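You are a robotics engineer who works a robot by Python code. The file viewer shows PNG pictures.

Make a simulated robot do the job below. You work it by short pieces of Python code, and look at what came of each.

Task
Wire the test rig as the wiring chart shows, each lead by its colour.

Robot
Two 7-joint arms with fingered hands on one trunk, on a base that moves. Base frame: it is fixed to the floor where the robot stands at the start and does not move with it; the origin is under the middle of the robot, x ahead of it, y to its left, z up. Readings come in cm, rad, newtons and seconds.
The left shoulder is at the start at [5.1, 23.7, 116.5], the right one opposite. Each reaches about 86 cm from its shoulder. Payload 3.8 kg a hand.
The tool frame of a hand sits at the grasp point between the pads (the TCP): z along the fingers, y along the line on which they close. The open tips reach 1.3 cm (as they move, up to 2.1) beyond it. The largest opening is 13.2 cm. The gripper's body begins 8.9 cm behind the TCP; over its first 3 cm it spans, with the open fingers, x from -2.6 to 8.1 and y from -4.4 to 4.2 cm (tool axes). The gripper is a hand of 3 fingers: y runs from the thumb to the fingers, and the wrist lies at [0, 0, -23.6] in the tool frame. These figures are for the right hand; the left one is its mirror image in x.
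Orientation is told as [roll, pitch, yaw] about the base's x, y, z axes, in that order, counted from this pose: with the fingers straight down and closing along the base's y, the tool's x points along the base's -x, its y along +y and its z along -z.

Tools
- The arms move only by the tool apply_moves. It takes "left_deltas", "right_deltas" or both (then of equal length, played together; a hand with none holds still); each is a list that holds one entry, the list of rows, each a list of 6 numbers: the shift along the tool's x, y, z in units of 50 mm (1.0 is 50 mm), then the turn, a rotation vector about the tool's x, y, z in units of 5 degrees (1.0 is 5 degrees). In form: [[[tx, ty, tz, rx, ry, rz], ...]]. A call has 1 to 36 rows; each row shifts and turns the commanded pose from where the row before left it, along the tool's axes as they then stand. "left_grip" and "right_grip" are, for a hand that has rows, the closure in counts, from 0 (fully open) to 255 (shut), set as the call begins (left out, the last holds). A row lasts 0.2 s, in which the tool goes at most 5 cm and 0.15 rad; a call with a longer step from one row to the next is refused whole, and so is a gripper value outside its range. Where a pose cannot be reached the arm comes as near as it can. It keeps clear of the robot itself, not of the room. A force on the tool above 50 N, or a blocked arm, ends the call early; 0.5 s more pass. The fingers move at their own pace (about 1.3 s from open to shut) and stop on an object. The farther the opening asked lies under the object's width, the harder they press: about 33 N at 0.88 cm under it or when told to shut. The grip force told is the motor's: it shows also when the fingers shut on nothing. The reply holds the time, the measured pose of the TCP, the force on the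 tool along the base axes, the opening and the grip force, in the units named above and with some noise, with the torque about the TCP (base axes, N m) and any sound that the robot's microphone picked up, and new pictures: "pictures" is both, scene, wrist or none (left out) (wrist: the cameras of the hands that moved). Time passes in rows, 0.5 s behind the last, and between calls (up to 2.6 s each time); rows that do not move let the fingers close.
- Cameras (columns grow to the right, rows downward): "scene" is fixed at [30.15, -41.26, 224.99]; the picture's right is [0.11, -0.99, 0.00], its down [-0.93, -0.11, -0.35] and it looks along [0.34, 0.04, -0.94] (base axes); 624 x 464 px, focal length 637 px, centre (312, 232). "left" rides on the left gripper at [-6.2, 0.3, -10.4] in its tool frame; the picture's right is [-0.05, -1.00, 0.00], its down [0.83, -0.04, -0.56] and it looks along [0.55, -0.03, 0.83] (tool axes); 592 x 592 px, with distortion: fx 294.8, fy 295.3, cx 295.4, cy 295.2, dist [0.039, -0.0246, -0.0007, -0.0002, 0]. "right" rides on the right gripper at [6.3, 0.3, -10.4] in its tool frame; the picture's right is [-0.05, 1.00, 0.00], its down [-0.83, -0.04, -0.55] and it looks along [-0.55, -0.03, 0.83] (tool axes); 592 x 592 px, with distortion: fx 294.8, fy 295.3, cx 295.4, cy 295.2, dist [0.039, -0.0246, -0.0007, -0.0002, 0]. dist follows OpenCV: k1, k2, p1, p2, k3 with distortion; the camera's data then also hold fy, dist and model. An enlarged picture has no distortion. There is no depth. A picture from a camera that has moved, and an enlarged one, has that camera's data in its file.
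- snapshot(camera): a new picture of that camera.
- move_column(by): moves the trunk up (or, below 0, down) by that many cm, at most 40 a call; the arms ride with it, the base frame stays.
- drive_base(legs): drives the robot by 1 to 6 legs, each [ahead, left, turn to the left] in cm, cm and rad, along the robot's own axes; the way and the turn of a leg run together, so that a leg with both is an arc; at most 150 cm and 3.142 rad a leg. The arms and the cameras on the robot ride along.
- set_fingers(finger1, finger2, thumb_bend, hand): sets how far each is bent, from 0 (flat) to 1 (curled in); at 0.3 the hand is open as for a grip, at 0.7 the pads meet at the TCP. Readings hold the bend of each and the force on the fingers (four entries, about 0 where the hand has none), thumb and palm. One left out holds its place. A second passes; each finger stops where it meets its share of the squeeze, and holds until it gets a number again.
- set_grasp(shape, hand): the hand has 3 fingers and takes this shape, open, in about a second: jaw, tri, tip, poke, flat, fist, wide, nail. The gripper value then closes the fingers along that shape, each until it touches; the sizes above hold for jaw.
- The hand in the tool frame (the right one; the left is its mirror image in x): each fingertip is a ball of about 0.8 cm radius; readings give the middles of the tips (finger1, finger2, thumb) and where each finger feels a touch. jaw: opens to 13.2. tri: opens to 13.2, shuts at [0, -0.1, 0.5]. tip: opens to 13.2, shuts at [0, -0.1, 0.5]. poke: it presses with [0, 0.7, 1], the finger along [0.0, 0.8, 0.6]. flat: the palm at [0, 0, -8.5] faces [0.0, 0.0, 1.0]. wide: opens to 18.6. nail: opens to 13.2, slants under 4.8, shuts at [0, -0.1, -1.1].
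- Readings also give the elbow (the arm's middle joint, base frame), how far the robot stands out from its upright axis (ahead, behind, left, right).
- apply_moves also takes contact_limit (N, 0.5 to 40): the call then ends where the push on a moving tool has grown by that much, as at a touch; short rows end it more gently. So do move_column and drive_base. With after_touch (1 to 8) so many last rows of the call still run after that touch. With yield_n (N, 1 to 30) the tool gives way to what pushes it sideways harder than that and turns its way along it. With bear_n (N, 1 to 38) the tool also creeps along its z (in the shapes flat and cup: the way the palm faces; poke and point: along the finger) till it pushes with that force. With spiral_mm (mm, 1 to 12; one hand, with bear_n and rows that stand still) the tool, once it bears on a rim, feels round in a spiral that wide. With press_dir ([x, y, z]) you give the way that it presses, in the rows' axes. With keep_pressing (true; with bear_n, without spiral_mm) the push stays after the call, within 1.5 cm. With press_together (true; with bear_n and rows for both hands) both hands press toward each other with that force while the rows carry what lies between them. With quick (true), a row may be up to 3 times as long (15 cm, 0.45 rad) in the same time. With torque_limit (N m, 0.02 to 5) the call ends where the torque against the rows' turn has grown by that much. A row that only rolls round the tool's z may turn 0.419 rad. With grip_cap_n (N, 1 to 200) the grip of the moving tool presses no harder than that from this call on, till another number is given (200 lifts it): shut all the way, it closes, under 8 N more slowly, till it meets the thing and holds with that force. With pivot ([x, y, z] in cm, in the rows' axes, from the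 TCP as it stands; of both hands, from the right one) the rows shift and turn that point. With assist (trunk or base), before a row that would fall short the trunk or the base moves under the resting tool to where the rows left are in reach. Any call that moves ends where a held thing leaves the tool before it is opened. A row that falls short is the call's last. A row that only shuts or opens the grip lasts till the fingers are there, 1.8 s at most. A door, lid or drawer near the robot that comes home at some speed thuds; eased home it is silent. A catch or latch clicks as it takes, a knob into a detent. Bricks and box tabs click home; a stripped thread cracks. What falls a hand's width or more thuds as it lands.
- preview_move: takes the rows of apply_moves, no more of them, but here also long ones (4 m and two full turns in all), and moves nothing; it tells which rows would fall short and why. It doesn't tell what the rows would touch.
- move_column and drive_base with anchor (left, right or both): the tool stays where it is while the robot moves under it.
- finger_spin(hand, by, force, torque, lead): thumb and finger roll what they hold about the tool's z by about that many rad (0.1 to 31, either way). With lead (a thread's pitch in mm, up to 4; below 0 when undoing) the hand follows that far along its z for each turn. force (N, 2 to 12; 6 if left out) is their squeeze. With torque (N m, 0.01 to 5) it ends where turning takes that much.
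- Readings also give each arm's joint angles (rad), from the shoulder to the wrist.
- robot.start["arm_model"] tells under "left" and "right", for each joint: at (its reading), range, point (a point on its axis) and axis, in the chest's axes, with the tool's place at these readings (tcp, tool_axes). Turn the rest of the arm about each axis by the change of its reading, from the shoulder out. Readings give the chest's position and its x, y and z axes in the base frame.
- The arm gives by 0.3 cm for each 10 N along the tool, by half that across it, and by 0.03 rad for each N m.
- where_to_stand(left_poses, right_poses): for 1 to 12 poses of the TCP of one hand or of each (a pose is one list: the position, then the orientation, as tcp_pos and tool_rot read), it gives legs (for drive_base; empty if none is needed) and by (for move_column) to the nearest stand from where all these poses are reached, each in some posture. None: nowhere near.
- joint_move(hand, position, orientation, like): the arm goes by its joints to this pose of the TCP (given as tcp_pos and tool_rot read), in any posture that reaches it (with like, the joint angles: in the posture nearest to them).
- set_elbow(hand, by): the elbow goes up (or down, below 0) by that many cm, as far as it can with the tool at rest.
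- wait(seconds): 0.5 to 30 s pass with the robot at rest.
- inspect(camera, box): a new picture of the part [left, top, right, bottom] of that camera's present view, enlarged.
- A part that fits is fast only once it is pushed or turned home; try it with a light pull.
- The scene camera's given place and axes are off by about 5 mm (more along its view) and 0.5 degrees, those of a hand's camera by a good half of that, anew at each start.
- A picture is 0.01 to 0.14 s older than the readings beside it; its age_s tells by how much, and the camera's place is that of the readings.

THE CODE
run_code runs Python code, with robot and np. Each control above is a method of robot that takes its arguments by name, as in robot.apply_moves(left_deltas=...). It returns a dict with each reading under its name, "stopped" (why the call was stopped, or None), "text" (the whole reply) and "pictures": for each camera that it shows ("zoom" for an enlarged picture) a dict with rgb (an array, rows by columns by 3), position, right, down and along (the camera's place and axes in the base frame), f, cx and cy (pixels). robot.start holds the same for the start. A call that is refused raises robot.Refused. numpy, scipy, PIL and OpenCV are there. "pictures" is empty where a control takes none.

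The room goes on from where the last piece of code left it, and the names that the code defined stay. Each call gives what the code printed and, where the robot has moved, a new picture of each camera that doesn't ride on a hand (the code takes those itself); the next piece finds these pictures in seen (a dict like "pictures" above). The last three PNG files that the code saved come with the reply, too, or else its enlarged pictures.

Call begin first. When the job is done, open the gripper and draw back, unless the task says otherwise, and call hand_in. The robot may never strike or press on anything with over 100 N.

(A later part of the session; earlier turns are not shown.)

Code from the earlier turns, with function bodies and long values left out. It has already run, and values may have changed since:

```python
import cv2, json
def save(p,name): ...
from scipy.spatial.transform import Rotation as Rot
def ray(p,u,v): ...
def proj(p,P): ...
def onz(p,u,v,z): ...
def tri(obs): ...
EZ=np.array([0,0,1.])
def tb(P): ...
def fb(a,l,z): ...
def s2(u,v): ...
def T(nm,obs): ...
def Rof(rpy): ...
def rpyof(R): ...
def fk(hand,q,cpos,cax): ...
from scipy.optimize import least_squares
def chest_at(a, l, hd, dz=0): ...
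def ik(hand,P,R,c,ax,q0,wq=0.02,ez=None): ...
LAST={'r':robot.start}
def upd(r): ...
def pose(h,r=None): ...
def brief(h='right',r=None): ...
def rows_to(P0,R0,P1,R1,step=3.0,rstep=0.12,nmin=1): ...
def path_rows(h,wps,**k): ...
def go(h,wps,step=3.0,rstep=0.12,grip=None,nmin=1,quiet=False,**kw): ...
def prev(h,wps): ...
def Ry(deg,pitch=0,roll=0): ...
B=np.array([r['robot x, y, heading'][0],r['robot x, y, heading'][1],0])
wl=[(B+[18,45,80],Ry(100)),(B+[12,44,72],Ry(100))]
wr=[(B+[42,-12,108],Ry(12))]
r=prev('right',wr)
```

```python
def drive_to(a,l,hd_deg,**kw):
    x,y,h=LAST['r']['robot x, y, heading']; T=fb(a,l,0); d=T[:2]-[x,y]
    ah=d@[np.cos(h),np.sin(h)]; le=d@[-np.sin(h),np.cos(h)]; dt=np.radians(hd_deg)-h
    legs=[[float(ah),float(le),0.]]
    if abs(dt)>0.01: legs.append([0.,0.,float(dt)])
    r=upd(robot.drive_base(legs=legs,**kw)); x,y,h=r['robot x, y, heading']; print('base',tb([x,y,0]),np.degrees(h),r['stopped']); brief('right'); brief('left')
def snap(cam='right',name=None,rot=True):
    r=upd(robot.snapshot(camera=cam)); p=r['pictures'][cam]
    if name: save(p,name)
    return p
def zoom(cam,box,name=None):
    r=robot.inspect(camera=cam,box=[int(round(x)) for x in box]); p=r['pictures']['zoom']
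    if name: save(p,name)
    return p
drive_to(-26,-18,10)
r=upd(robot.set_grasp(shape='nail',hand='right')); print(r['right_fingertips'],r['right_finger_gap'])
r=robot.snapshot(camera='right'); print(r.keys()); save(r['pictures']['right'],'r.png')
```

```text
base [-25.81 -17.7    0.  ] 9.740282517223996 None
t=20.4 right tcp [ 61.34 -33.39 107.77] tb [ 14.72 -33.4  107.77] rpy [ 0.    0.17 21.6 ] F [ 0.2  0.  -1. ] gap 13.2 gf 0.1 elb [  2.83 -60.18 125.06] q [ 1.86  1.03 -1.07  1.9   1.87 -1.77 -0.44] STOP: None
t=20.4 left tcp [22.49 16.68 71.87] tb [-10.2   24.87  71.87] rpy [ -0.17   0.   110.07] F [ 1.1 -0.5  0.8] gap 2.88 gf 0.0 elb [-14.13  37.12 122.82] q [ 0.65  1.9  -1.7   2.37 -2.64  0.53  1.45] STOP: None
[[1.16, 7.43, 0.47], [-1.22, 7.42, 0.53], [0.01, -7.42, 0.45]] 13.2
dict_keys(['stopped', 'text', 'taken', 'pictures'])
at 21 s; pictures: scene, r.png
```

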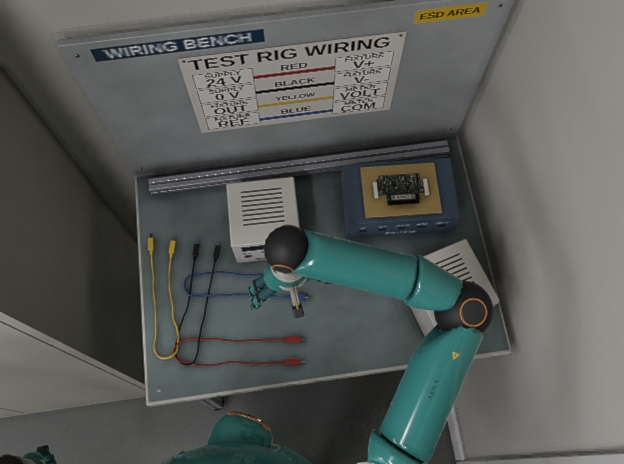

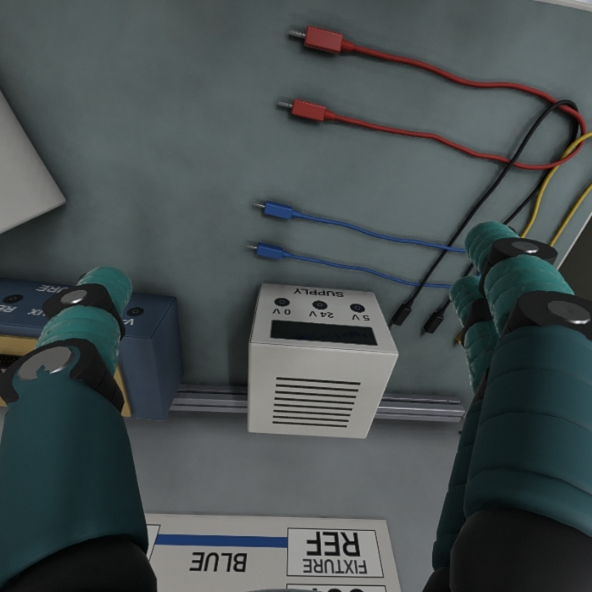

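```python
def snap(cam='right',name=None):
    p=robot.snapshot(camera=cam)['pictures'][cam]
    if name: save(p,name)
    return p
def grip(h,g,n=1,**kw):
    r=upd(robot.apply_moves(**{h+'_deltas':[[[0]*6]*n],h+'_grip':g},**kw))
    print('grip',g,'gap',r[h+'_finger_gap'],'gf',r[h+'_grasp_force'],'tips',r[h+'_fingertips'],'bend',r[h+'_bend'],'ff',r[h+'_finger forces'],r['stopped']); return r
for sh in ['nail','tip','jaw']:
    upd(robot.set_grasp(shape=sh,hand='right')); print(sh)
    for g in [170,200,232]: grip('right',g)
    snap('right',sh+'.png')
```

```text
nail
grip 170 gap 4.03 gf 0.0 tips [[1.18, 2.78, -1.09], [-1.11, 2.77, -1.01], [0.06, -3.03, -1.05]] bend [0.63, 0.63, 0.45] ff [0.0, 0.1, 0.1, 0.0, 0.0, 0.1] None
grip 200 gap 2.63 gf 0.1 tips [[1.25, 1.93, -1.28], [-1.21, 1.98, -1.2], [-0.08, -2.1, -1.36]] bend [0.69, 0.69, 0.52] ff [0.1, 0.1, 0.0, 0.1, 0.0, 0.0] None
grip 232 gap 1.07 gf 0.1 tips [[1.12, 1.2, -1.14], [-1.26, 1.15, -1.24], [0.03, -1.27, -1.3]] bend [0.73, 0.73, 0.89] ff [0.2, 0.1, 0.0, 0.0, 0.1, 0.0] None
tip
grip 170 gap 4.31 gf 0.1 tips [[1.3, 2.97, 0.58], [-1.22, 3.03, 0.6], [0.01, -3.08, 0.42]] bend [0.57, 0.57, 0.57] ff [0.0, 0.0, 0.1, 0.0, 0.0, 0.0] None
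grip 200 gap 2.7 gf 0.1 tips [[1.18, 2.11, 0.5], [-1.21, 2.21, 0.49], [-0.06, -2.32, 0.44]] bend [0.62, 0.62, 0.62] ff [0.1, 0.0, 0.0, 0.0, 0.0, 0.0] None
grip 232 gap 1.35 gf 0.0 tips [[1.12, 1.41, 0.46], [-1.24, 1.36, 0.51], [-0.04, -1.37, 0.34]] bend [0.67, 0.67, 0.66] ff [0.1, 0.0, 0.1, 0.0, 0.0, 0.0] None
jaw
grip 170 gap 4.24 gf 0.0 tips [[1.27, 2.84, 0.51], [-1.19, 2.88, 0.53], [0.01, -3.07, 0.42]] bend [0.57, 0.57, 0.57] ff [0.0, 0.0, 0.0, 0.0, 0.1, 0.0] None
grip 200 gap 2.75 gf 0.1 tips [[1.18, 2.18, 0.5], [-1.28, 2.21, 0.45], [0.0, -2.23, 0.37]] bend [0.62, 0.62, 0.61] ff [0.1, 0.1, 0.0, 0.0, 0.0, 0.0] None
grip 232 gap 1.17 gf 0.1 tips [[1.17, 1.16, 0.48], [-1.22, 1.22, 0.43], [0.07, -1.26, 0.36]] bend [0.68, 0.68, 0.66] ff [0.1, 0.0, 0.0, 0.0, 0.1, 0.1] None
at 38 s; pictures: scene, nail.png, tip.png, jaw.png
```

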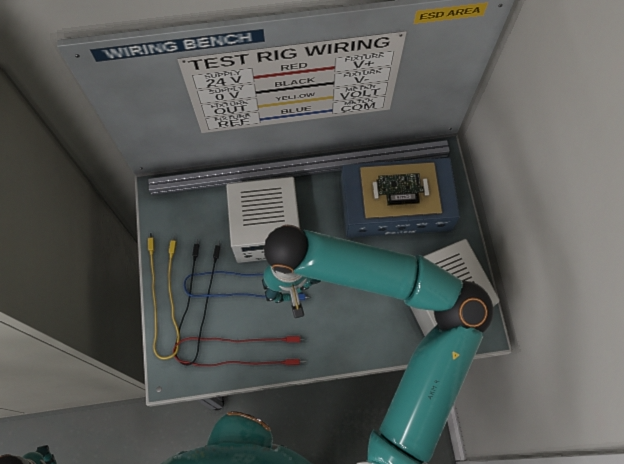

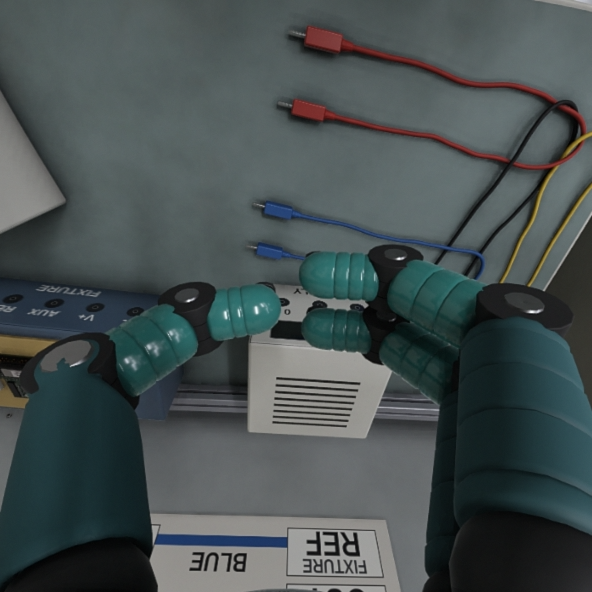

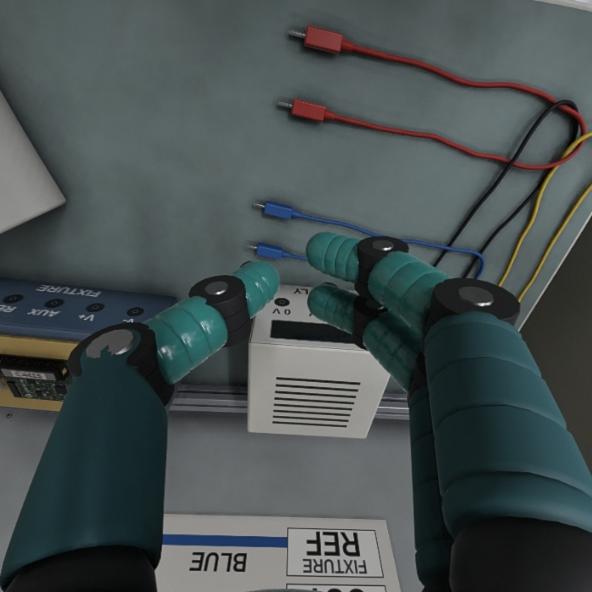

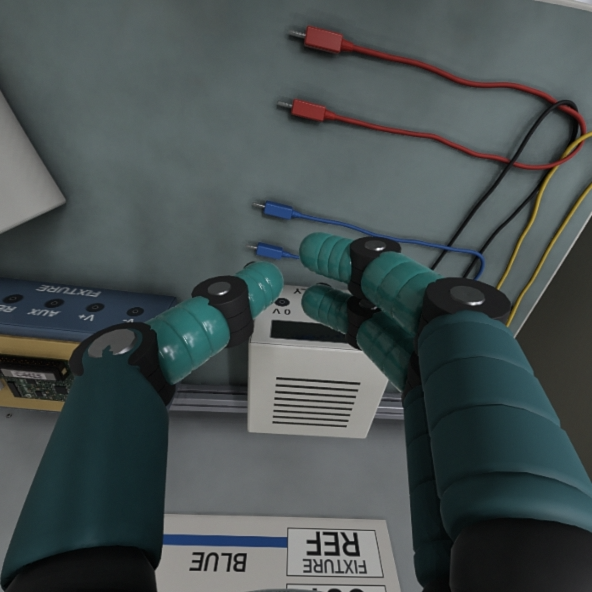

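```python
go('right',[(fb(17,-33,95),Ry(14.65))],grip=90)
p=snap('right','r.png')
uv=proj(p,[73.39,-26.36,90.06]); print(uv)
zoom('right',[uv[0]-50,uv[1]-50,uv[0]+50,uv[1]+50],'z0.png')
uv=proj(p,[65.57,-34.06,86.04]); print(uv)
zoom('right',[uv[0]-70,uv[1]-70,uv[0]+70,uv[1]+70],'z1.png')
```

```text
t=40.0 right tcp [ 63.61 -32.47  95.15] tb [ 17.15 -33.08  95.15] rpy [ 0.17 -0.11 14.61] F [-0.6  0.7 -0.8] gap 8.51 gf 0.2 elb [  3.97 -60.22 118.34] q [ 1.66  0.97 -1.21  1.91  1.62 -1.58 -0.35] STOP: None
[348.32 368.64]
[267.63 233.76]
at 40 s; pictures: scene, r.png, z0.png, z1.png
```

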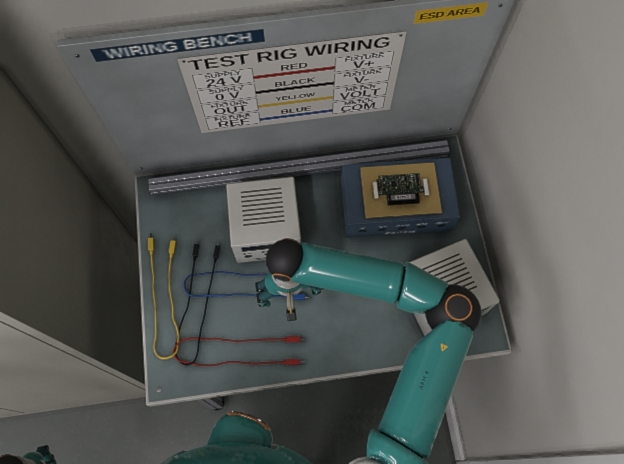

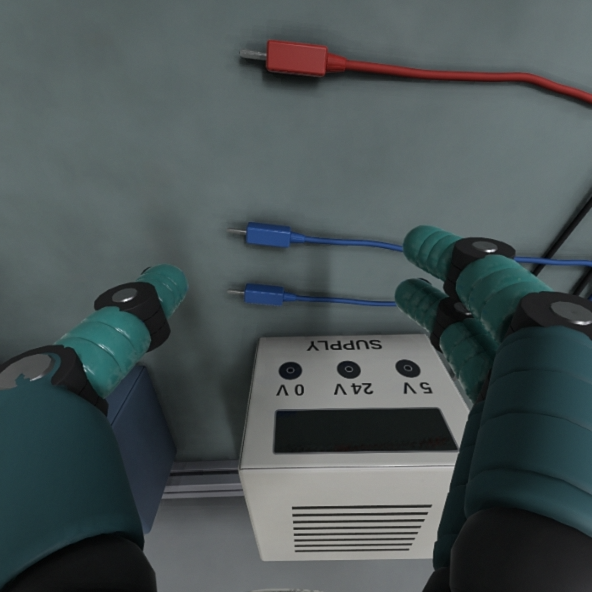

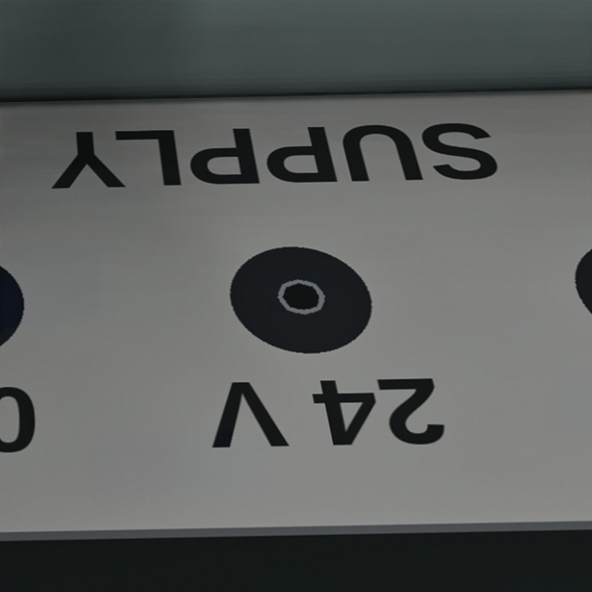

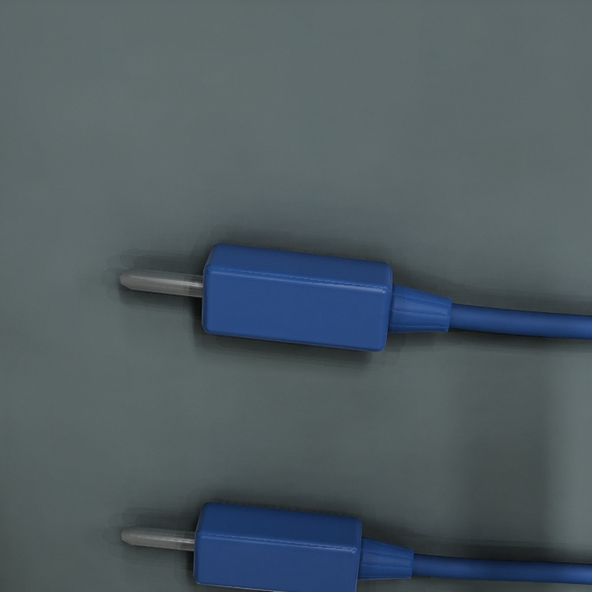

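```python
from scipy import ndimage as ndi
def projN(p,P):
    q=np.asarray(P,float)-np.array(p['position'])
    x,y,z=q@np.array(p['right']),q@np.array(p['down']),q@np.array(p['along'])
    x=x/z;y=y/z; fy=p.get('fy',p['f'])
    if p.get('dist') is not None:
        k1,k2,p1,p2,k3=p['dist'];r2=x*x+y*y; s=1+k1*r2+k2*r2*r2+k3*r2**3
        x,y=x*s+2*p1*x*y+p2*(r2+2*x*x),y*s+p1*(r2+2*y*y)+2*p2*x*y
    return np.stack([p['cx']+p['f']*x,p['cy']+fy*y],-1)
def rectify(p,C,e1,e2,half,res=0.02):
    h1,h2=(half,half) if np.isscalar(half) else half
    g1=np.arange(-h1,h1+1e-9,res); g2=np.arange(-h2,h2+1e-9,res); X,Y=np.meshgrid(g1,g2)
    uv=projN(p,np.array(C)+X[...,None]*e1+Y[...,None]*e2).astype(np.float32)
    return cv2.remap(np.asarray(p['rgb']),uv[...,0],uv[...,1],cv2.INTER_LINEAR,borderMode=cv2.BORDER_CONSTANT,borderValue=(255,0,255)),g1,g2
def dirv(deg): return np.array([np.cos(np.radians(deg)),np.sin(np.radians(deg)),0])
def zoom_at(cam,pf,P,half_cm,name=None,minpx=40):
    uv=proj(pf,P); d=(np.array(P)-pf['position'])@pf['along']; h=max(minpx,half_cm*pf['f']/d)
    H,W=pf['rgb'].shape[:2]
    if not(0<uv[0]<W and 0<uv[1]<H): return None
    b=[max(0,uv[0]-h),max(0,uv[1]-h),min(W,uv[0]+h),min(H,uv[1]+h)]
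    return zoom(cam,b,name)
def find_disc(pz,P,nd):
    e1=dirv(nd-90); e2=-EZ
    im,g1,g2=rectify(pz,P,e1,e2,2.0)
    g=ndi.gaussian_filter(im.astype(float).mean(2),1.0)
    bg=np.median(g); dk=np.percentile(g,7); m=ndi.binary_fill_holes(g<(bg+dk)/2); m=ndi.binary_opening(m,iterations=8)
    lab,n=ndi.label(m); best=None
    for i in range(1,n+1):
        mm=lab==i; A=mm.sum()*0.0004
        if not 1.6<A<4: continue
        cs,_=cv2.findContours(mm.astype(np.uint8),cv2.RETR_EXTERNAL,cv2.CHAIN_APPROX_NONE); c=cs[0][:,0].astype(float)
        (x,y),(w,h),an=cv2.fitEllipse(c.astype(np.float32))
        rr=np.hypot(c[:,0]-x,c[:,1]-y)
        if rr.std()/rr.mean()>0.05: continue
        Q=np.array(P)+(g1[0]+x*0.02)*e1+(g2[0]+y*0.02)*e2
        best=(Q,np.sqrt(A/np.pi),rr.std()/rr.mean())
    return best,im
SOCK={'5V':(fb(28.4,-25.1,90.06),14),'24V':(np.array([73.39,-26.36,90.06]),14),'0V':(np.array([74.42,-30.7,90.06]),14),
      'V-':(np.array([81.3,-46.78,90.1]),10.5),'V+':(np.array([82.1,-51.14,90.1]),10.5)}
OBS=[]
def look_socks(names,verbose=True):
    pf=snap('right'); out={}
    for nm in names:
        P,nd=SOCK[nm]; pz=zoom_at('right',pf,P,2.5)
        if pz is None: continue
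        b,im=find_disc(pz,P,nd)
        if b is None: continue
        Q=b[0]; q=Q-pz['position']; xy=np.array([q@pz['right'],q@pz['down']])/(q@pz['along'])
        OBS.append(dict(nm=nm,xy=xy,pos=np.array(pz['position']),M=np.array([pz['right'],pz['down'],pz['along']]).T,t=LAST['r']['t']))
        out[nm]=Q
        if verbose: print('  ',nm,Q,round(b[1],3),round(b[2],3))
    return out
look_socks(SOCK)
views=[(17,-30,93,14.6,0,0),(20,-40,100,14.6,0,0),(12,-30,100,14.6,-20,0),(18,-22,100,-20,0,0),(18,-40,100,50,0,0),(22,-30,103,14.6,10,0),(17,-30,98,14.6,0,18),(17,-30,98,14.6,0,-18),(20,-20,101,-50,0,0),(15,-42,96,0,-10,0)]
for a,l,z,yw,pt,rl in views:
    r=go('right',[(fb(a,l,z),Ry(yw,pt,rl))],grip=40)
    if r['stopped']: break
    upd(robot.wait(seconds=0.5))
    look_socks(SOCK)
```

```text
5V [ 72.48 -21.94  90.01] 0.893 0.008
   24V [ 73.39 -26.35  90.12] 0.888 0.009
   0V [ 74.41 -30.67  90.1 ] 0.889 0.007
t=40.8 right tcp [ 62.61 -29.88  93.06] tb [ 16.84 -30.32  93.06] rpy [-0.34  0.   14.61] F [ 0.  -0.4 -0.2] gap 10.94 gf 0.0 elb [  5.44 -57.66 117.09] q [ 1.65  0.87 -1.24  1.89  1.57 -1.56 -0.29] STOP: None
   5V [ 72.46 -21.82  89.99] 0.89 0.008
   24V [ 73.35 -26.19  90.1 ] 0.883 0.007
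   0V [ 74.37 -30.48  90.1 ] 0.885 0.008
t=42.7 right tcp [ 67.97 -38.15  99.83] tb [ 19.93 -39.68  99.83] rpy [ 0.29 -0.11 14.67] F [-0.7 -0.7  0. ] gap 10.98 gf 0.0 elb [  1.33 -63.08 120.65] q [ 1.69  1.1  -1.16  1.8   1.71 -1.64 -0.58] STOP: None
   0V [ 74.39 -30.58  90.21] 0.88 0.01
   V- [ 81.22 -46.33  90.16] 0.883 0.007
t=44.5 right tcp [ 58.04 -30.6  100.  ] tb [ 12.23 -29.87 100.  ] rpy [ -0.17 -20.11  14.5 ] F [0.4 0.  0. ] gap 11.01 gf 0.1 elb [  4.05 -59.76 121.77] q [ 1.76  0.99 -1.17  2.34  1.41 -1.61  0.08] STOP: None
   5V [ 72.46 -21.85  89.79] 0.906 0.007
   24V [ 73.37 -26.29  89.88] 0.902 0.007
   0V [ 74.41 -30.67  89.88] 0.903 0.007
t=46.8 right tcp [ 61.55 -21.63 100.13] tb [ 17.9  -22.07 100.13] rpy [ -0.23   0.06 -20.05] F [ 0.1  0.4 -0.8] gap 11.01 gf 0.1 elb [  8.32 -50.19 120.93] q [ 1.82  0.66 -1.19  1.69  1.68 -1.67  0.38] STOP: None
   5V [ 72.44 -21.75  90.16] 0.896 0.01
   24V [ 73.31 -26.03  90.35] 0.888 0.01
   0V [ 74.33 -30.33  90.33] 0.891 0.01
   V- [ 81.19 -46.21  90.33] 0.886 0.009
   V+ [ 81.99 -50.54  90.36] 0.884 0.007
t=49.9 right tcp [ 66.26 -39.03  99.77] tb [ 18.06 -40.1   99.77] rpy [ 0.17 -0.23 50.36] F [0.  0.3 0.5] gap 11.01 gf 0.0 elb [  0.73 -64.14 119.82] q [ 1.62  1.13 -1.07  1.89  1.69 -1.69 -1.15] STOP: None
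   5V [ 72.61 -22.45  90.35] 0.869 0.012
   24V [ 73.51 -26.85  90.51] 0.864 0.012
   0V [ 74.51 -31.06  90.49] 0.865 0.012
   V- [ 81.27 -46.64  90.39] 0.877 0.007
   V+ [ 82.06 -50.92  90.42] 0.876 0.006
t=52.1 right tcp [ 67.54 -28.17 103.07] tb [ 22.04 -29.92 103.07] rpy [-0.29 10.14 14.09] F [-0.3  0.9  0.5] gap 11.01 gf 0.1 elb [  7.16 -52.54 122.11] q [ 1.86  0.76 -1.21  1.41  1.85 -1.8  -0.56] STOP: None
   5V [ 72.48 -21.92  90.56] 0.872 0.014
   24V [ 73.35 -26.21  90.84] 0.865 0.014
   0V [ 74.35 -30.42  90.81] 0.868 0.013
   V+ [ 81.95 -50.35  90.62] 0.87 0.008
t=53.9 right tcp [ 62.62 -29.7   97.9 ] tb [ 16.89 -30.15  97.9 ] rpy [18.11 -0.34 14.78] F [-0.2  0.4 -1.2] gap 11.01 gf 0.0 elb [  1.5  -63.12 117.85] q [ 1.57  1.07 -1.09  1.94  1.76 -1.36 -0.45] STOP: None
   5V [ 72.53 -22.11  89.98] 0.889 0.009
   24V [ 73.42 -26.5   90.1 ] 0.884 0.01
   0V [ 74.44 -30.8   90.09] 0.887 0.008
t=56.0 right tcp [ 62.7  -29.48  98.11] tb [ 17.03 -29.96  98.11] rpy [-17.99   0.11  14.32] F [0.3 0.6 0.1] gap 11.01 gf 0.1 elb [  8.03 -51.05 123.01] q [ 1.91  0.72 -1.39  1.76  1.67 -1.78 -0.22] STOP: None
   5V [ 72.41 -21.63  89.91] 0.895 0.008
   24V [ 73.3  -26.    90.04] 0.89 0.009
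   0V [ 74.32 -30.31  90.03] 0.893 0.009
t=59.0 right tcp [ 63.34 -18.92 100.8 ] tb [ 20.32 -19.91 100.8 ] rpy [ -0.11   0.06 -49.85] F [ 0.6 -0.7  0.6] gap 11.01 gf 0.1 elb [  8.63 -47.5  124.75] q [ 1.98  0.62 -1.37  1.54  1.8  -1.54  0.81] STOP: None
   5V [ 72.33 -21.34  90.2 ] 0.894 0.014
   24V [ 73.18 -25.51  90.44] 0.891 0.014
   0V [ 74.2  -29.81  90.41] 0.891 0.015
   V- [ 81.12 -45.81  90.25] 0.883 0.008
   V+ [ 81.91 -50.1   90.31] 0.882 0.008
t=61.5 right tcp [ 63.62 -41.85  96.2 ] tb [ 14.79 -42.16  96.2 ] rpy [  0.11 -10.43   0.17] F [ 0.2 -0.2 -0.2] gap 11.01 gf 0.0 elb [ -3.58 -67.01 123.24] q [ 1.74  1.32 -1.37  2.2   1.53 -1.4  -0.12] STOP: None
   V- [ 81.26 -46.54  90.03] 0.894 0.007
   V+ [ 82.06 -50.91  90.06] 0.893 0.007
at 62 s; pictures: scene, 137_zoom.png, 138_zoom.png, 139_zoom.png
```

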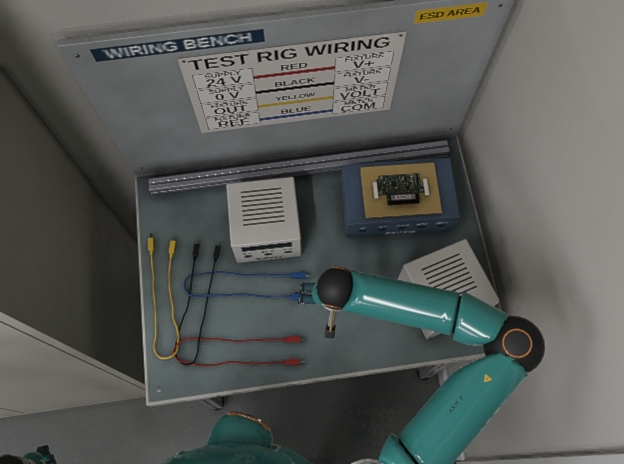

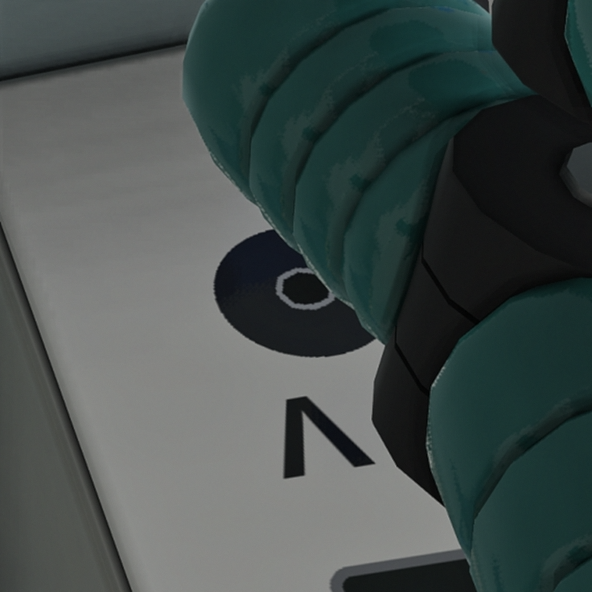

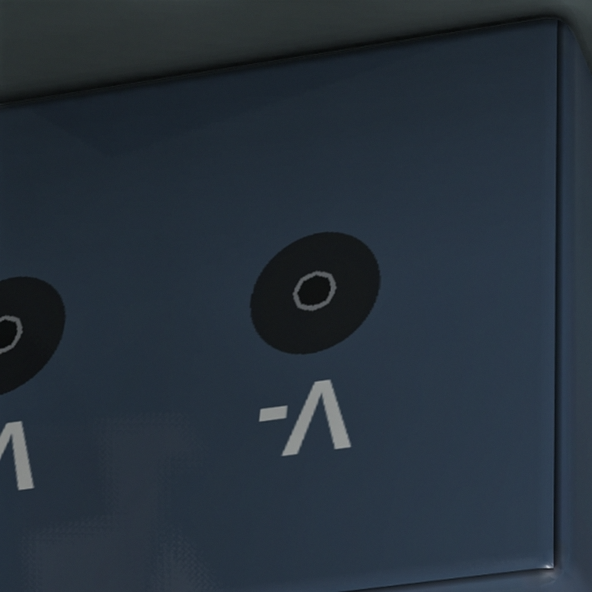

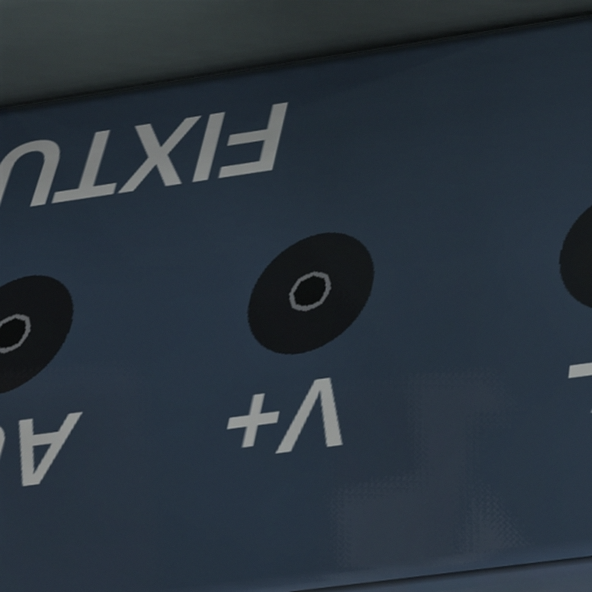

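```python
def ba(obs,x0=None,fixcal=None):
    names=sorted(set(o['nm'] for o in obs))
    def res(x):
        cal=x[:6] if fixcal is None else fixcal
        dR=Rot.from_rotvec(cal[3:6]).as_matrix(); out=[]
        for o in obs:
            P=x[6+3*names.index(o['nm']):][:3]
            q=(o['M']@dR).T@(P-(o['pos']+o['M']@cal[:3]))
            out+=list((q[:2]/q[2]-o['xy'])*q[2])
        return np.array(out+list(x[:3]*0.03/0.3)+list(x[3:6]*0.03/0.006))
    x0=np.concatenate([np.zeros(6)]+[SOCK[n][0] for n in names])
    s=least_squares(res,x0); r=s.fun[:-6]
    cov=np.linalg.inv(s.jac.T@s.jac)*r.var()
    return s.x[:6],{n:s.x[6+3*i:9+3*i] for i,n in enumerate(names)},r,np.sqrt(np.diag(cov))
CAL,SP,rr,sd=ba(OBS)
np.set_printoptions(precision=3)
print(CAL[:3],np.degrees(CAL[3:]),rr.std(),np.abs(rr).max()); print(sd)
for n in SP: print(n,SP[n],tb(SP[n]))
print(np.linalg.norm(SP['5V']-SP['0V']),np.linalg.norm(SP['V-']-SP['V+']))
np.set_printoptions(precision=2)
print(rr.reshape(-1,2).T)
```

```text
[-0.115  0.021  0.672] [ 0.35   0.562 -0.073] 0.05860643018076855 0.14011643016258438
[0.098 0.076 0.074 0.002 0.003 0.003 0.043 0.038 0.073 0.042 0.036 0.074 0.043 0.038 0.074 0.121 0.07  0.103 0.106 0.057 0.099]
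0V [ 74.872 -30.355  89.262] [ 28.581 -33.886  89.262]
24V [ 73.877 -25.996  89.236] [ 28.721 -29.417  89.236]
5V [ 72.84  -21.618  89.249] [ 28.825 -24.918  89.249]
V+ [ 82.706 -50.742  89.183] [ 31.004 -55.591  89.183]
V- [ 81.822 -46.319  89.231] [ 31.268 -51.088  89.231]
8.970880133319765 4.510390791562192
[[ 0.03  0.06  0.1  -0.02 -0.04 -0.04 -0.12 -0.14 -0.05 -0.02  0.02  0.09  0.08  0.06  0.03  0.03  0.05  0.04  0.08  0.04  0.02 -0.06 -0.06 -0.04 -0.11 -0.
  -0.01  0.01 -0.04 -0.04 -0.05 -0.01 -0.01 -0.03 -0.02 -0.01  0.09  0.08]
 [-0.01 -0.    0.01 -0.02 -0.02 -0.01  0.03  0.07 -0.01 -0.03 -0.03 -0.12 -0.12 -0.11 -0.07 -0.07  0.01 -0.01 -0.    0.   -0.02  0.    0.01 -0.01  0.07 -0.01
  -0.   -0.01  0.08  0.09  0.1   0.06  0.07  0.07  0.08  0.07 -0.06 -0.08]]
at 62 s; pictures: none, as the robot has not moved
```

```python
def cal(p):
    if p.get('cal'): return p
    q=dict(p); M=np.array([p['right'],p['down'],p['along']]).T
    q['raw']=(np.array(p['position']),M)
    q['position']=np.array(p['position'])+M@CAL[:3]; M2=M@Rot.from_rotvec(CAL[3:]).as_matrix()
    q['right'],q['down'],q['along']=M2.T; q['cal']=True; return q
def snap(cam='right',name=None):
    p=robot.snapshot(camera=cam)['pictures'][cam]
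    if name: save(p,name)
    return cal(p) if cam=='right' else p
def zoom(cam,box,name=None):
    r=robot.inspect(camera=cam,box=[int(round(x)) for x in box]); p=r['pictures']['zoom']
    if name: save(p,name)
    return cal(p) if cam=='right' else p
def look_socks(names,verbose=True):
    pf=snap('right'); out={}
    for nm in names:
        P,nd=SOCK[nm]; pz=zoom_at('right',pf,P,2.5)
        if pz is None: continue
        b,im=find_disc(pz,P,nd)
        if b is None: continue
        Q=b[0]; q=Q-pz['position']; xy=np.array([q@pz['right'],q@pz['down']])/(q@pz['along'])
        OBS.append(dict(nm=nm,xy=xy,pos=pz['raw'][0],M=pz['raw'][1],t=LAST['r']['t']))
        out[nm]=Q
        if verbose: print('  ',nm,Q,'d',Q-P,round(b[1],3),round(b[2],3))
    return out
for n in SP: SOCK[n]=(SP[n],SOCK[n][1])
for i,n in enumerate(['AUX','REF','OUT']): SOCK[n]=(SP['V+']+(i+1)*4.5*dirv(10.8-90),10.8)
FX=['V-','V+','AUX','REF','OUT']
for a,l,z,yw,pt,rl in [(20,-47,103,10,0,0),(24,-55,103,10,0,0),(28,-61,103,10,0,0),(29,-66,102,10,5,0)]:
    r=go('right',[(fb(a,l,z),Ry(yw,pt,rl))],grip=110)
    if r['stopped']: break
    upd(robot.wait(seconds=0.5))
    look_socks(FX)
    if tb(r['right_elbow'])[1]<-70: break
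p=snap('right','r.png')
```

```text
t=63.2 right tcp [ 69.71 -45.05 103.09] tb [ 19.87 -46.8  103.09] rpy [0.11 0.06 9.74] F [ 0.3 -0.9  0.7] gap 7.41 gf 0.0 elb [ -2.91 -66.24 124.98] q [ 1.81  1.29 -1.3   1.77  1.82 -1.61 -0.68] STOP: None
   V- [ 81.82 -46.33  89.32] d [ 0.   -0.01  0.09] 0.898 0.008
   V+ [ 82.7  -50.72  89.27] d [-0.    0.02  0.09] 0.895 0.009
t=64.9 right tcp [ 76.06 -52.28 102.82] tb [ 24.19 -55.4  102.82] rpy [ 0.11  0.29 10.37] F [-0.6  0.1  0.9] gap 7.5 gf 0.0 elb [ -3.5  -66.79 124.16] q [ 1.78  1.32 -1.33  1.48  1.79 -1.63 -1.01] STOP: None
   V- [ 81.84 -46.41  89.04] d [ 0.02 -0.1  -0.19] 0.914 0.011
   V+ [ 82.73 -50.86  89.01] d [ 0.02 -0.12 -0.18] 0.912 0.01
   AUX [ 83.57 -55.29  89.05] d [ 0.02 -0.13 -0.14] 0.908 0.009
t=66.5 right tcp [ 81.23 -56.53 103.14] tb [ 28.11 -60.82 103.14] rpy [ 0.   -0.06  9.85] F [-0.1 -0.1  0.2] gap 7.5 gf 0.2 elb [ -1.21 -65.09 123.38] q [ 1.77  1.24 -1.33  1.16  1.75 -1.67 -1.24] STOP: None
   V- [ 81.87 -46.56  89.41] d [ 0.05 -0.24  0.18] 0.908 0.012
   V+ [ 82.74 -50.93  89.34] d [ 0.04 -0.19  0.16] 0.905 0.012
   AUX [ 83.58 -55.33  89.37] d [ 0.03 -0.17  0.19] 0.899 0.009
   REF [ 84.41 -59.7   89.41] d [ 0.02 -0.11  0.23] 0.895 0.009
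   OUT [ 85.24 -64.03  89.47] d [ 0.   -0.02  0.28] 0.889 0.013
t=67.8 right tcp [ 83.17 -61.5  102.17] tb [ 28.73 -66.12 102.17] rpy [0.11 5.1  9.8 ] F [0.2 0.2 0.2] gap 7.49 gf 0.0 elb [  1.17 -62.92 122.11] q [ 1.77  1.12 -1.35  0.79  1.71 -1.76 -1.51] STOP: None
   V- [ 81.76 -45.99  88.74] d [-0.06  0.33 -0.49] 0.949 0.017
   V+ [ 82.66 -50.52  88.67] d [-0.04  0.23 -0.51] 0.946 0.016
   AUX [ 83.54 -55.1   88.74] d [-0.01  0.06 -0.44] 0.938 0.011
   REF [ 84.4  -59.65  88.8 ] d [ 0.01 -0.06 -0.38] 0.933 0.01
   OUT [ 85.26 -64.15  88.87] d [ 0.03 -0.15 -0.31] 0.925 0.012
at 68 s; pictures: scene, r.png
```

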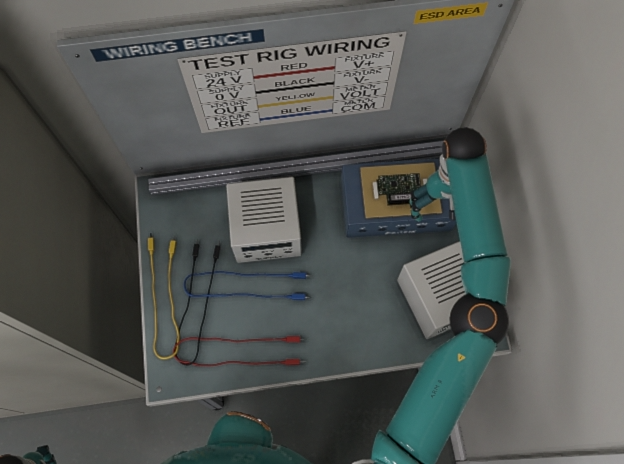

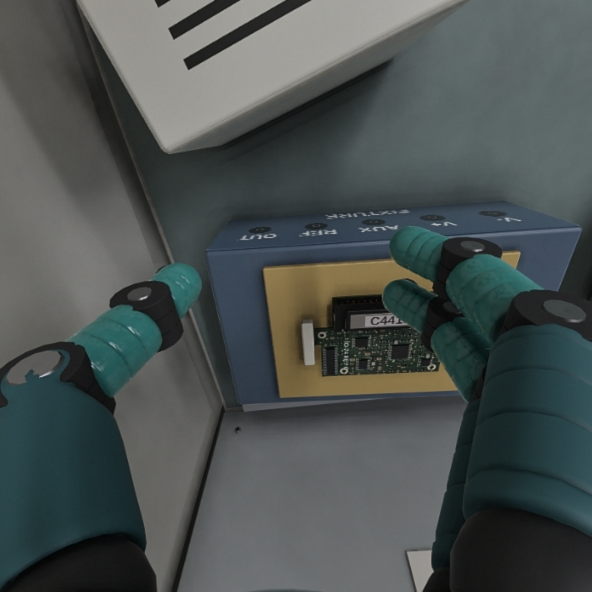

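```python
def go_w(h,P1,R1,seg=6.0,lim=-72,**kw):
    P0,R0=pose(h); P1=np.array(P1,float)
    n=max(1,int(np.ceil(np.linalg.norm(P1-P0)/seg)))
    rv=Rot.from_matrix(R0.T@R1).as_rotvec()
    for i in range(1,n+1):
        r=go(h,[(P0+(P1-P0)*i/n,R0@Rot.from_rotvec(rv*i/n).as_matrix())],quiet=True,**kw)
        if r['stopped'] or tb(r[h+'_elbow'])[1]<lim:
            print('HALT'); brief(h); return False
    brief(h); return True
go_w('right',fb(22,-50,105),Ry(15))
drive_to(-33,-9,8)
for n,k in [('AMP',1),('VOLT',0),('COM',-1)]: SOCK[n]=(fb(7.5,-68.5,89.25)+k*4.5*dirv(28.9+90),28.9)
MT=['AMP','VOLT','COM']
for a,l,z,yw,pt,rl in [(6,-55,104,20,0,0),(0,-62,103,20,0,0),(1,-69,101,29,0,0),(-3,-69,95,29,0,0)]:
    if not go_w('right',fb(a,l,z),Ry(yw,pt,rl)): break
    upd(robot.wait(seconds=0.5))
    look_socks(MT)
p=snap('right','r.png')
```

```text
t=70.7 right tcp [ 72.78 -47.68 105.02] tb [ 22.18 -50.12 105.02] rpy [-0.17 -0.11 14.9 ] F [-0.1 -0.6 -0.8] gap 7.49 gf 0.1 elb [ -2.94 -65.8  125.1 ] q [ 1.83  1.29 -1.3   1.63  1.81 -1.66 -0.91] STOP: None
base [-33.31  -9.19   0.  ] 8.078704911344607 None
t=72.7 right tcp [ 62.86 -42.9  104.96] tb [ 13.79 -42.98 104.96] rpy [ 0.    0.11 13.01] F [-0.3  0.6  0.7] gap 7.49 gf 0.1 elb [-11.56 -58.06 125.17] q [ 1.83  1.29 -1.3   1.62  1.82 -1.66 -0.91] STOP: None
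t=72.7 left tcp [14.75 23.03 71.99] tb [-16.08  32.97  71.99] rpy [ -0.06  -0.11 108.23] F [ 1.  -0.2  0.1] gap 2.88 gf 0.1 elb [-19.49  45.19 122.66] q [ 0.65  1.9  -1.7   2.37 -2.64  0.53  1.45] STOP: None
t=75.1 right tcp [ 58.39 -56.38 104.25] tb [  6.05 -54.9  104.25] rpy [ 0.06 -0.06 20.17] F [-0.6  0.  -1.2] gap 7.49 gf 0.2 elb [-22.55 -63.47 125.25] q [ 1.68  1.66 -1.25  1.76  1.84 -1.63 -1.28] STOP: None
t=77.3 right tcp [ 54.27 -65.07 103.07] tb [ -0.13 -62.26 103.07] rpy [ 0.06 -0.06 20.05] F [ 0.7 -0.1  0.4] gap 7.49 gf 0.0 elb [-29.95 -64.11 126.41] q [ 1.57  1.9  -1.26  1.8   1.87 -1.55 -1.5 ] STOP: None
   AMP [ 61.05 -65.23  89.15] d [-0.    0.01 -0.1 ] 0.906 0.016
   VOLT [ 63.2  -69.12  89.29] d [-0.03  0.05  0.04] 0.894 0.017
t=79.4 right tcp [ 57.09 -71.32 100.86] tb [  1.02 -69.02 100.86] rpy [-0.34  0.23 29.22] F [ 0.  -0.4 -0.3] gap 7.49 gf 0.0 elb [-28.35 -64.76 125.4 ] q [ 1.5   1.85 -1.29  1.56  1.85 -1.52 -1.87] STOP: None
   AMP [ 61.09 -65.3   89.17] d [ 0.03 -0.06 -0.08] 0.91 0.015
   VOLT [ 63.27 -69.24  89.31] d [ 0.03 -0.06  0.06] 0.898 0.015
   COM [ 65.41 -73.12  89.44] d [ 0.   -0.    0.19] 0.888 0.016
t=81.6 right tcp [ 53.25 -72.26  95.26] tb [ -2.94 -68.96  95.26] rpy [ 0.17  0.   29.16] F [-0.1  0.6 -0.2] gap 7.49 gf 0.0 elb [-31.49 -64.25 126.26] q [ 1.37  1.95 -1.37  1.71  1.87 -1.3  -1.88] STOP: None
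   AMP [ 61.11 -65.33  89.21] d [ 0.05 -0.09 -0.04] 0.906 0.01
   VOLT [ 63.28 -69.27  89.28] d [ 0.05 -0.09  0.03] 0.898 0.01
   COM [ 65.43 -73.15  89.35] d [ 0.02 -0.04  0.1 ] 0.89 0.011
at 82 s; pictures: scene, r.png
```

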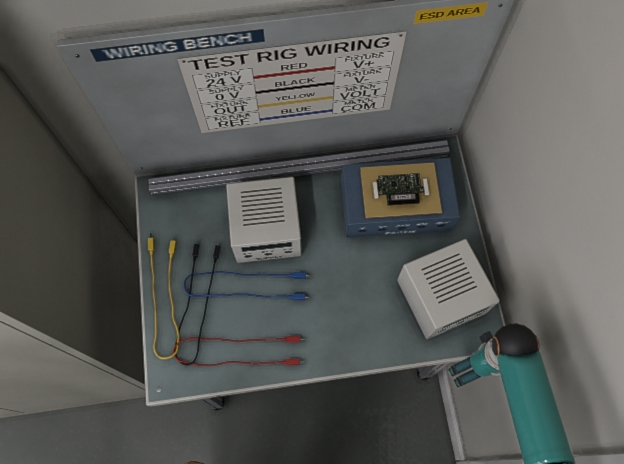

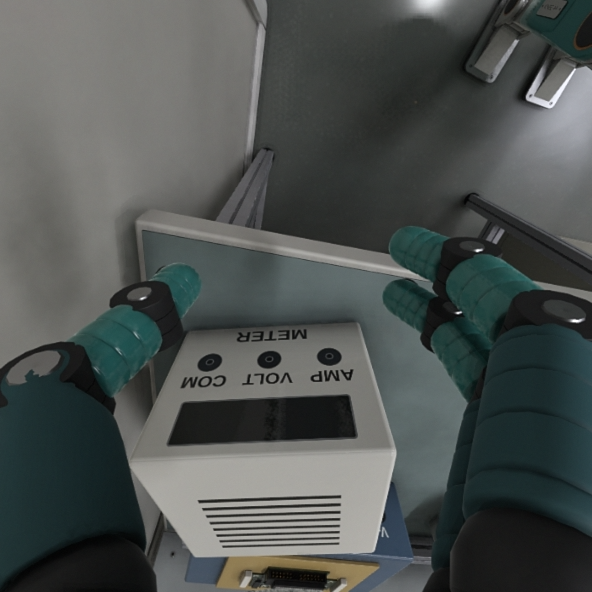

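```python
BOX={'sup':['5V','24V','0V'],'fix':FX,'met':MT}
def ba2(obs):
    def socks(x):
        S={}
        for i,(b,ns) in enumerate(BOX.items()):
            cx,cy,cz,nd=x[7+4*i:11+4*i]
            for k,n in enumerate(ns): S[n]=(np.array([cx,cy,cz])+(k-(len(ns)-1)/2)*x[6]*dirv(nd-90),nd)
        return S
    def res(x):
        dR=Rot.from_rotvec(x[3:6]).as_matrix(); out=[]; S=socks(x)
        for o in obs:
            q=(o['M']@dR).T@(S[o['nm']][0]-(o['pos']+o['M']@x[:3]))
            out+=list((q[:2]/q[2]-o['xy'])*q[2])
        return np.array(out+list(x[:3]*0.05/0.4)+list(x[3:6]*0.05/0.006))
    x0=np.concatenate([CAL,[4.5]]+[list(SOCK[ns[len(ns)//2]][0])+[SOCK[ns[0]][1]] for ns in BOX.values()])
    s=least_squares(res,x0); r=s.fun[:-6]
    return s.x,socks(s.x),r,np.sqrt(np.diag(np.linalg.inv(s.jac.T@s.jac)*r.var()))
x,S,rr,sd=ba2(OBS)
np.set_printoptions(precision=3); print(x[:3],np.degrees(x[3:6]),x[6],rr.std(),sd); np.set_printoptions(precision=2)
CAL=x[:6].copy(); SOCK.update(S)
for n in S: print(n,S[n][0],tb(S[n][0]),round(S[n][1],2))
go_w('right',fb(-2,-62,104),Ry(15))
go_w('right',fb(8,-42,104),Ry(-10),seg=9)
drive_to(-26,-14,8)
go_w('right',fb(20,-36,98),Ry(-84),seg=9)
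p=snap('right','r.png')
```

```text
[ 0.038 -0.028  0.578] [0.244 0.259 0.047] 4.504378912882783 0.061041044684313914 [0.062 0.068 0.063 0.002 0.002 0.001 0.009 0.026 0.031 0.064 0.236 0.037 0.036 0.072 0.138 0.066 0.044 0.106 0.434]
5V [ 72.85 -21.59  89.28] [ 28.84 -24.89  89.28] 13.02
24V [ 73.86 -25.98  89.28] [ 28.71 -29.4   89.28] 13.02
0V [ 74.88 -30.37  89.28] [ 28.58 -33.9   89.28] 13.02
V- [ 81.77 -46.39  89.31] [ 31.19 -51.14  89.31] 10.89
V+ [ 82.62 -50.82  89.31] [ 30.9  -55.64  89.31] 10.89
AUX [ 83.47 -55.24  89.31] [ 30.6  -60.13  89.31] 10.89
REF [ 84.32 -59.66  89.31] [ 30.31 -64.63  89.31] 10.89
OUT [ 85.17 -64.09  89.31] [ 30.01 -69.12  89.31] 10.89
AMP [ 61.04 -65.29  89.25] [  6.36 -64.19  89.25] 29.73
VOLT [ 63.27 -69.2   89.25] [  7.53 -68.54  89.25] 29.73
COM [ 65.51 -73.12  89.25] [  8.71 -72.89  89.25] 29.73
t=83.8 right tcp [ 52.49 -65.12 103.83] tb [ -1.87 -61.86 103.83] rpy [ 0.29  0.   14.78] F [ 0.1 -0.2  0. ] gap 7.49 gf 0.0 elb [-31.99 -64.04 127.13] q [ 1.5   1.96 -1.18  1.84  1.9  -1.56 -1.41] STOP: None
t=87.1 right tcp [ 56.96 -43.48 104.13] tb [  7.93 -42.05 104.13] rpy [-0.06 -0.17 -9.8 ] F [ 0.8 -0.7  0.2] gap 7.49 gf 0.0 elb [-15.28 -60.68 123.51] q [ 1.64  1.39 -1.09  1.89  1.8  -1.69 -0.36] STOP: None
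base [-25.82 -13.43   0.  ] 7.906817572805362 None
t=88.8 right tcp [ 65.05 -46.62 104.15] tb [ 14.96 -47.14 104.15] rpy [ 0.   -0.17 -9.91] F [-0.5  0.2  0.3] gap 7.49 gf 0.0 elb [ -8.02 -65.4  123.61] q [ 1.64  1.39 -1.09  1.89  1.8  -1.69 -0.36] STOP: None
t=88.8 left tcp [22.88 20.06 71.95] tb [-8.97 28.04 71.95] rpy [ -0.06   0.06 108.12] F [-0.5 -0.4  0. ] gap 2.88 gf 0.0 elb [-12.56  40.3  122.51] q [ 0.65  1.88 -1.71  2.35 -2.63  0.53  1.45] STOP: None
t=91.9 right tcp [ 67.17 -34.42  97.95] tb [ 20.1  -35.87  97.95] rpy [ -0.17   0.29 -83.65] F [ 0.1 -0.9 -0.1] gap 7.49 gf 0.0 elb [  0.64 -58.88 121.01] q [ 1.69  1.04 -1.23  1.75  1.68 -1.59  1.11] STOP: None
at 92 s; pictures: scene, r.png
```

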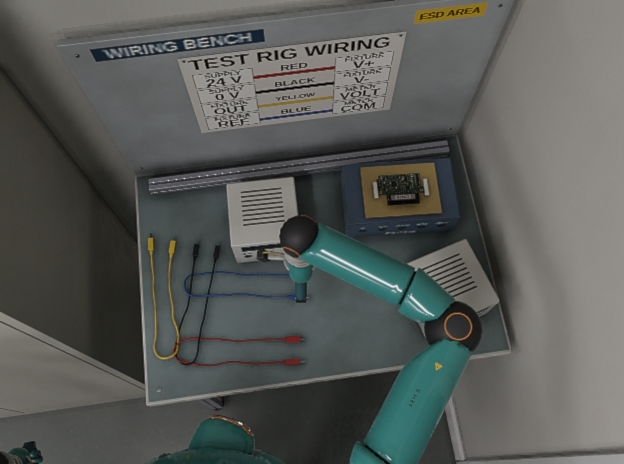

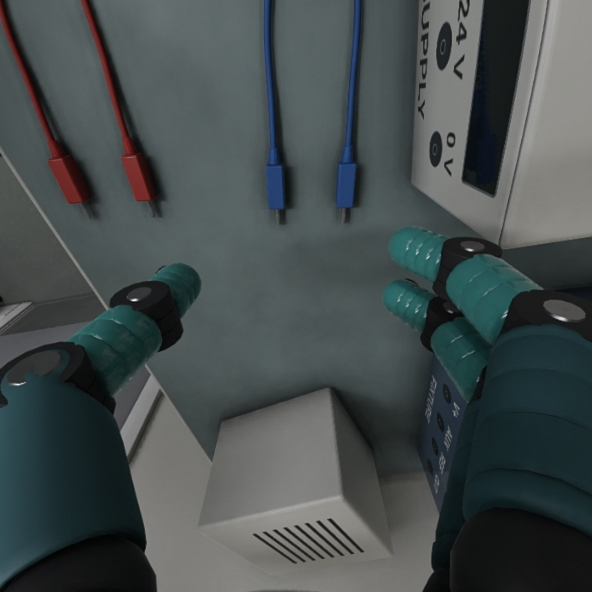

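```python
Pb1=onz(p,276,186,86.0); print(Pb1,tb(Pb1))
V=[]
go_w('right',fb(17,-41,92),Ry(-84)); upd(robot.wait(seconds=0.5))
pf=snap('right'); V.append(zoom_at('right',pf,Pb1,3.6,'z0.png'))
go_w('right',fb(13,-36,92),Ry(6),seg=9); upd(robot.wait(seconds=0.5))
pf=snap('right'); V.append(zoom_at('right',pf,Pb1,3.6,'z1.png'))
go_w('right',fb(23,-36,93),Ry(6),seg=9) if False else None
go_w('right',fb(21,-34.5,93),Ry(6),seg=9); upd(robot.wait(seconds=0.5))
pf=snap('right'); V.append(zoom_at('right',pf,Pb1,3.6,'z2.png'))
```

```text
[ 65.68 -33.69  86.  ] [ 18.84 -34.79  86.  ]
t=93.6 right tcp [ 65.74 -40.11  91.95] tb [ 17.28 -41.01  91.95] rpy [  0.23  -0.17 -83.82] F [ 0.6 -0.5  0.4] gap 7.49 gf 0.1 elb [ -3.08 -62.6  118.97] q [ 1.55  1.18 -1.28  1.88  1.59 -1.46  1.07] STOP: None
t=97.2 right tcp [ 60.37 -36.54  91.88] tb [ 12.99 -36.2   91.88] rpy [0.11 0.23 6.25] F [0.1 0.4 0. ] gap 7.49 gf 0.1 elb [ -2.12 -61.97 118.12] q [ 1.55  1.14 -1.26  2.06  1.57 -1.48 -0.28] STOP: None
t=98.9 right tcp [ 67.42 -32.67  93.26] tb [ 20.79 -34.24  93.26] rpy [0.23 0.23 6.13] F [-0.4 -0.8  0.5] gap 7.49 gf 0.0 elb [  1.67 -57.57 118.43] q [ 1.63  0.97 -1.27  1.72  1.6  -1.52 -0.44] STOP: None
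at 99 s; pictures: scene, z0.png, z1.png, z2.png
```

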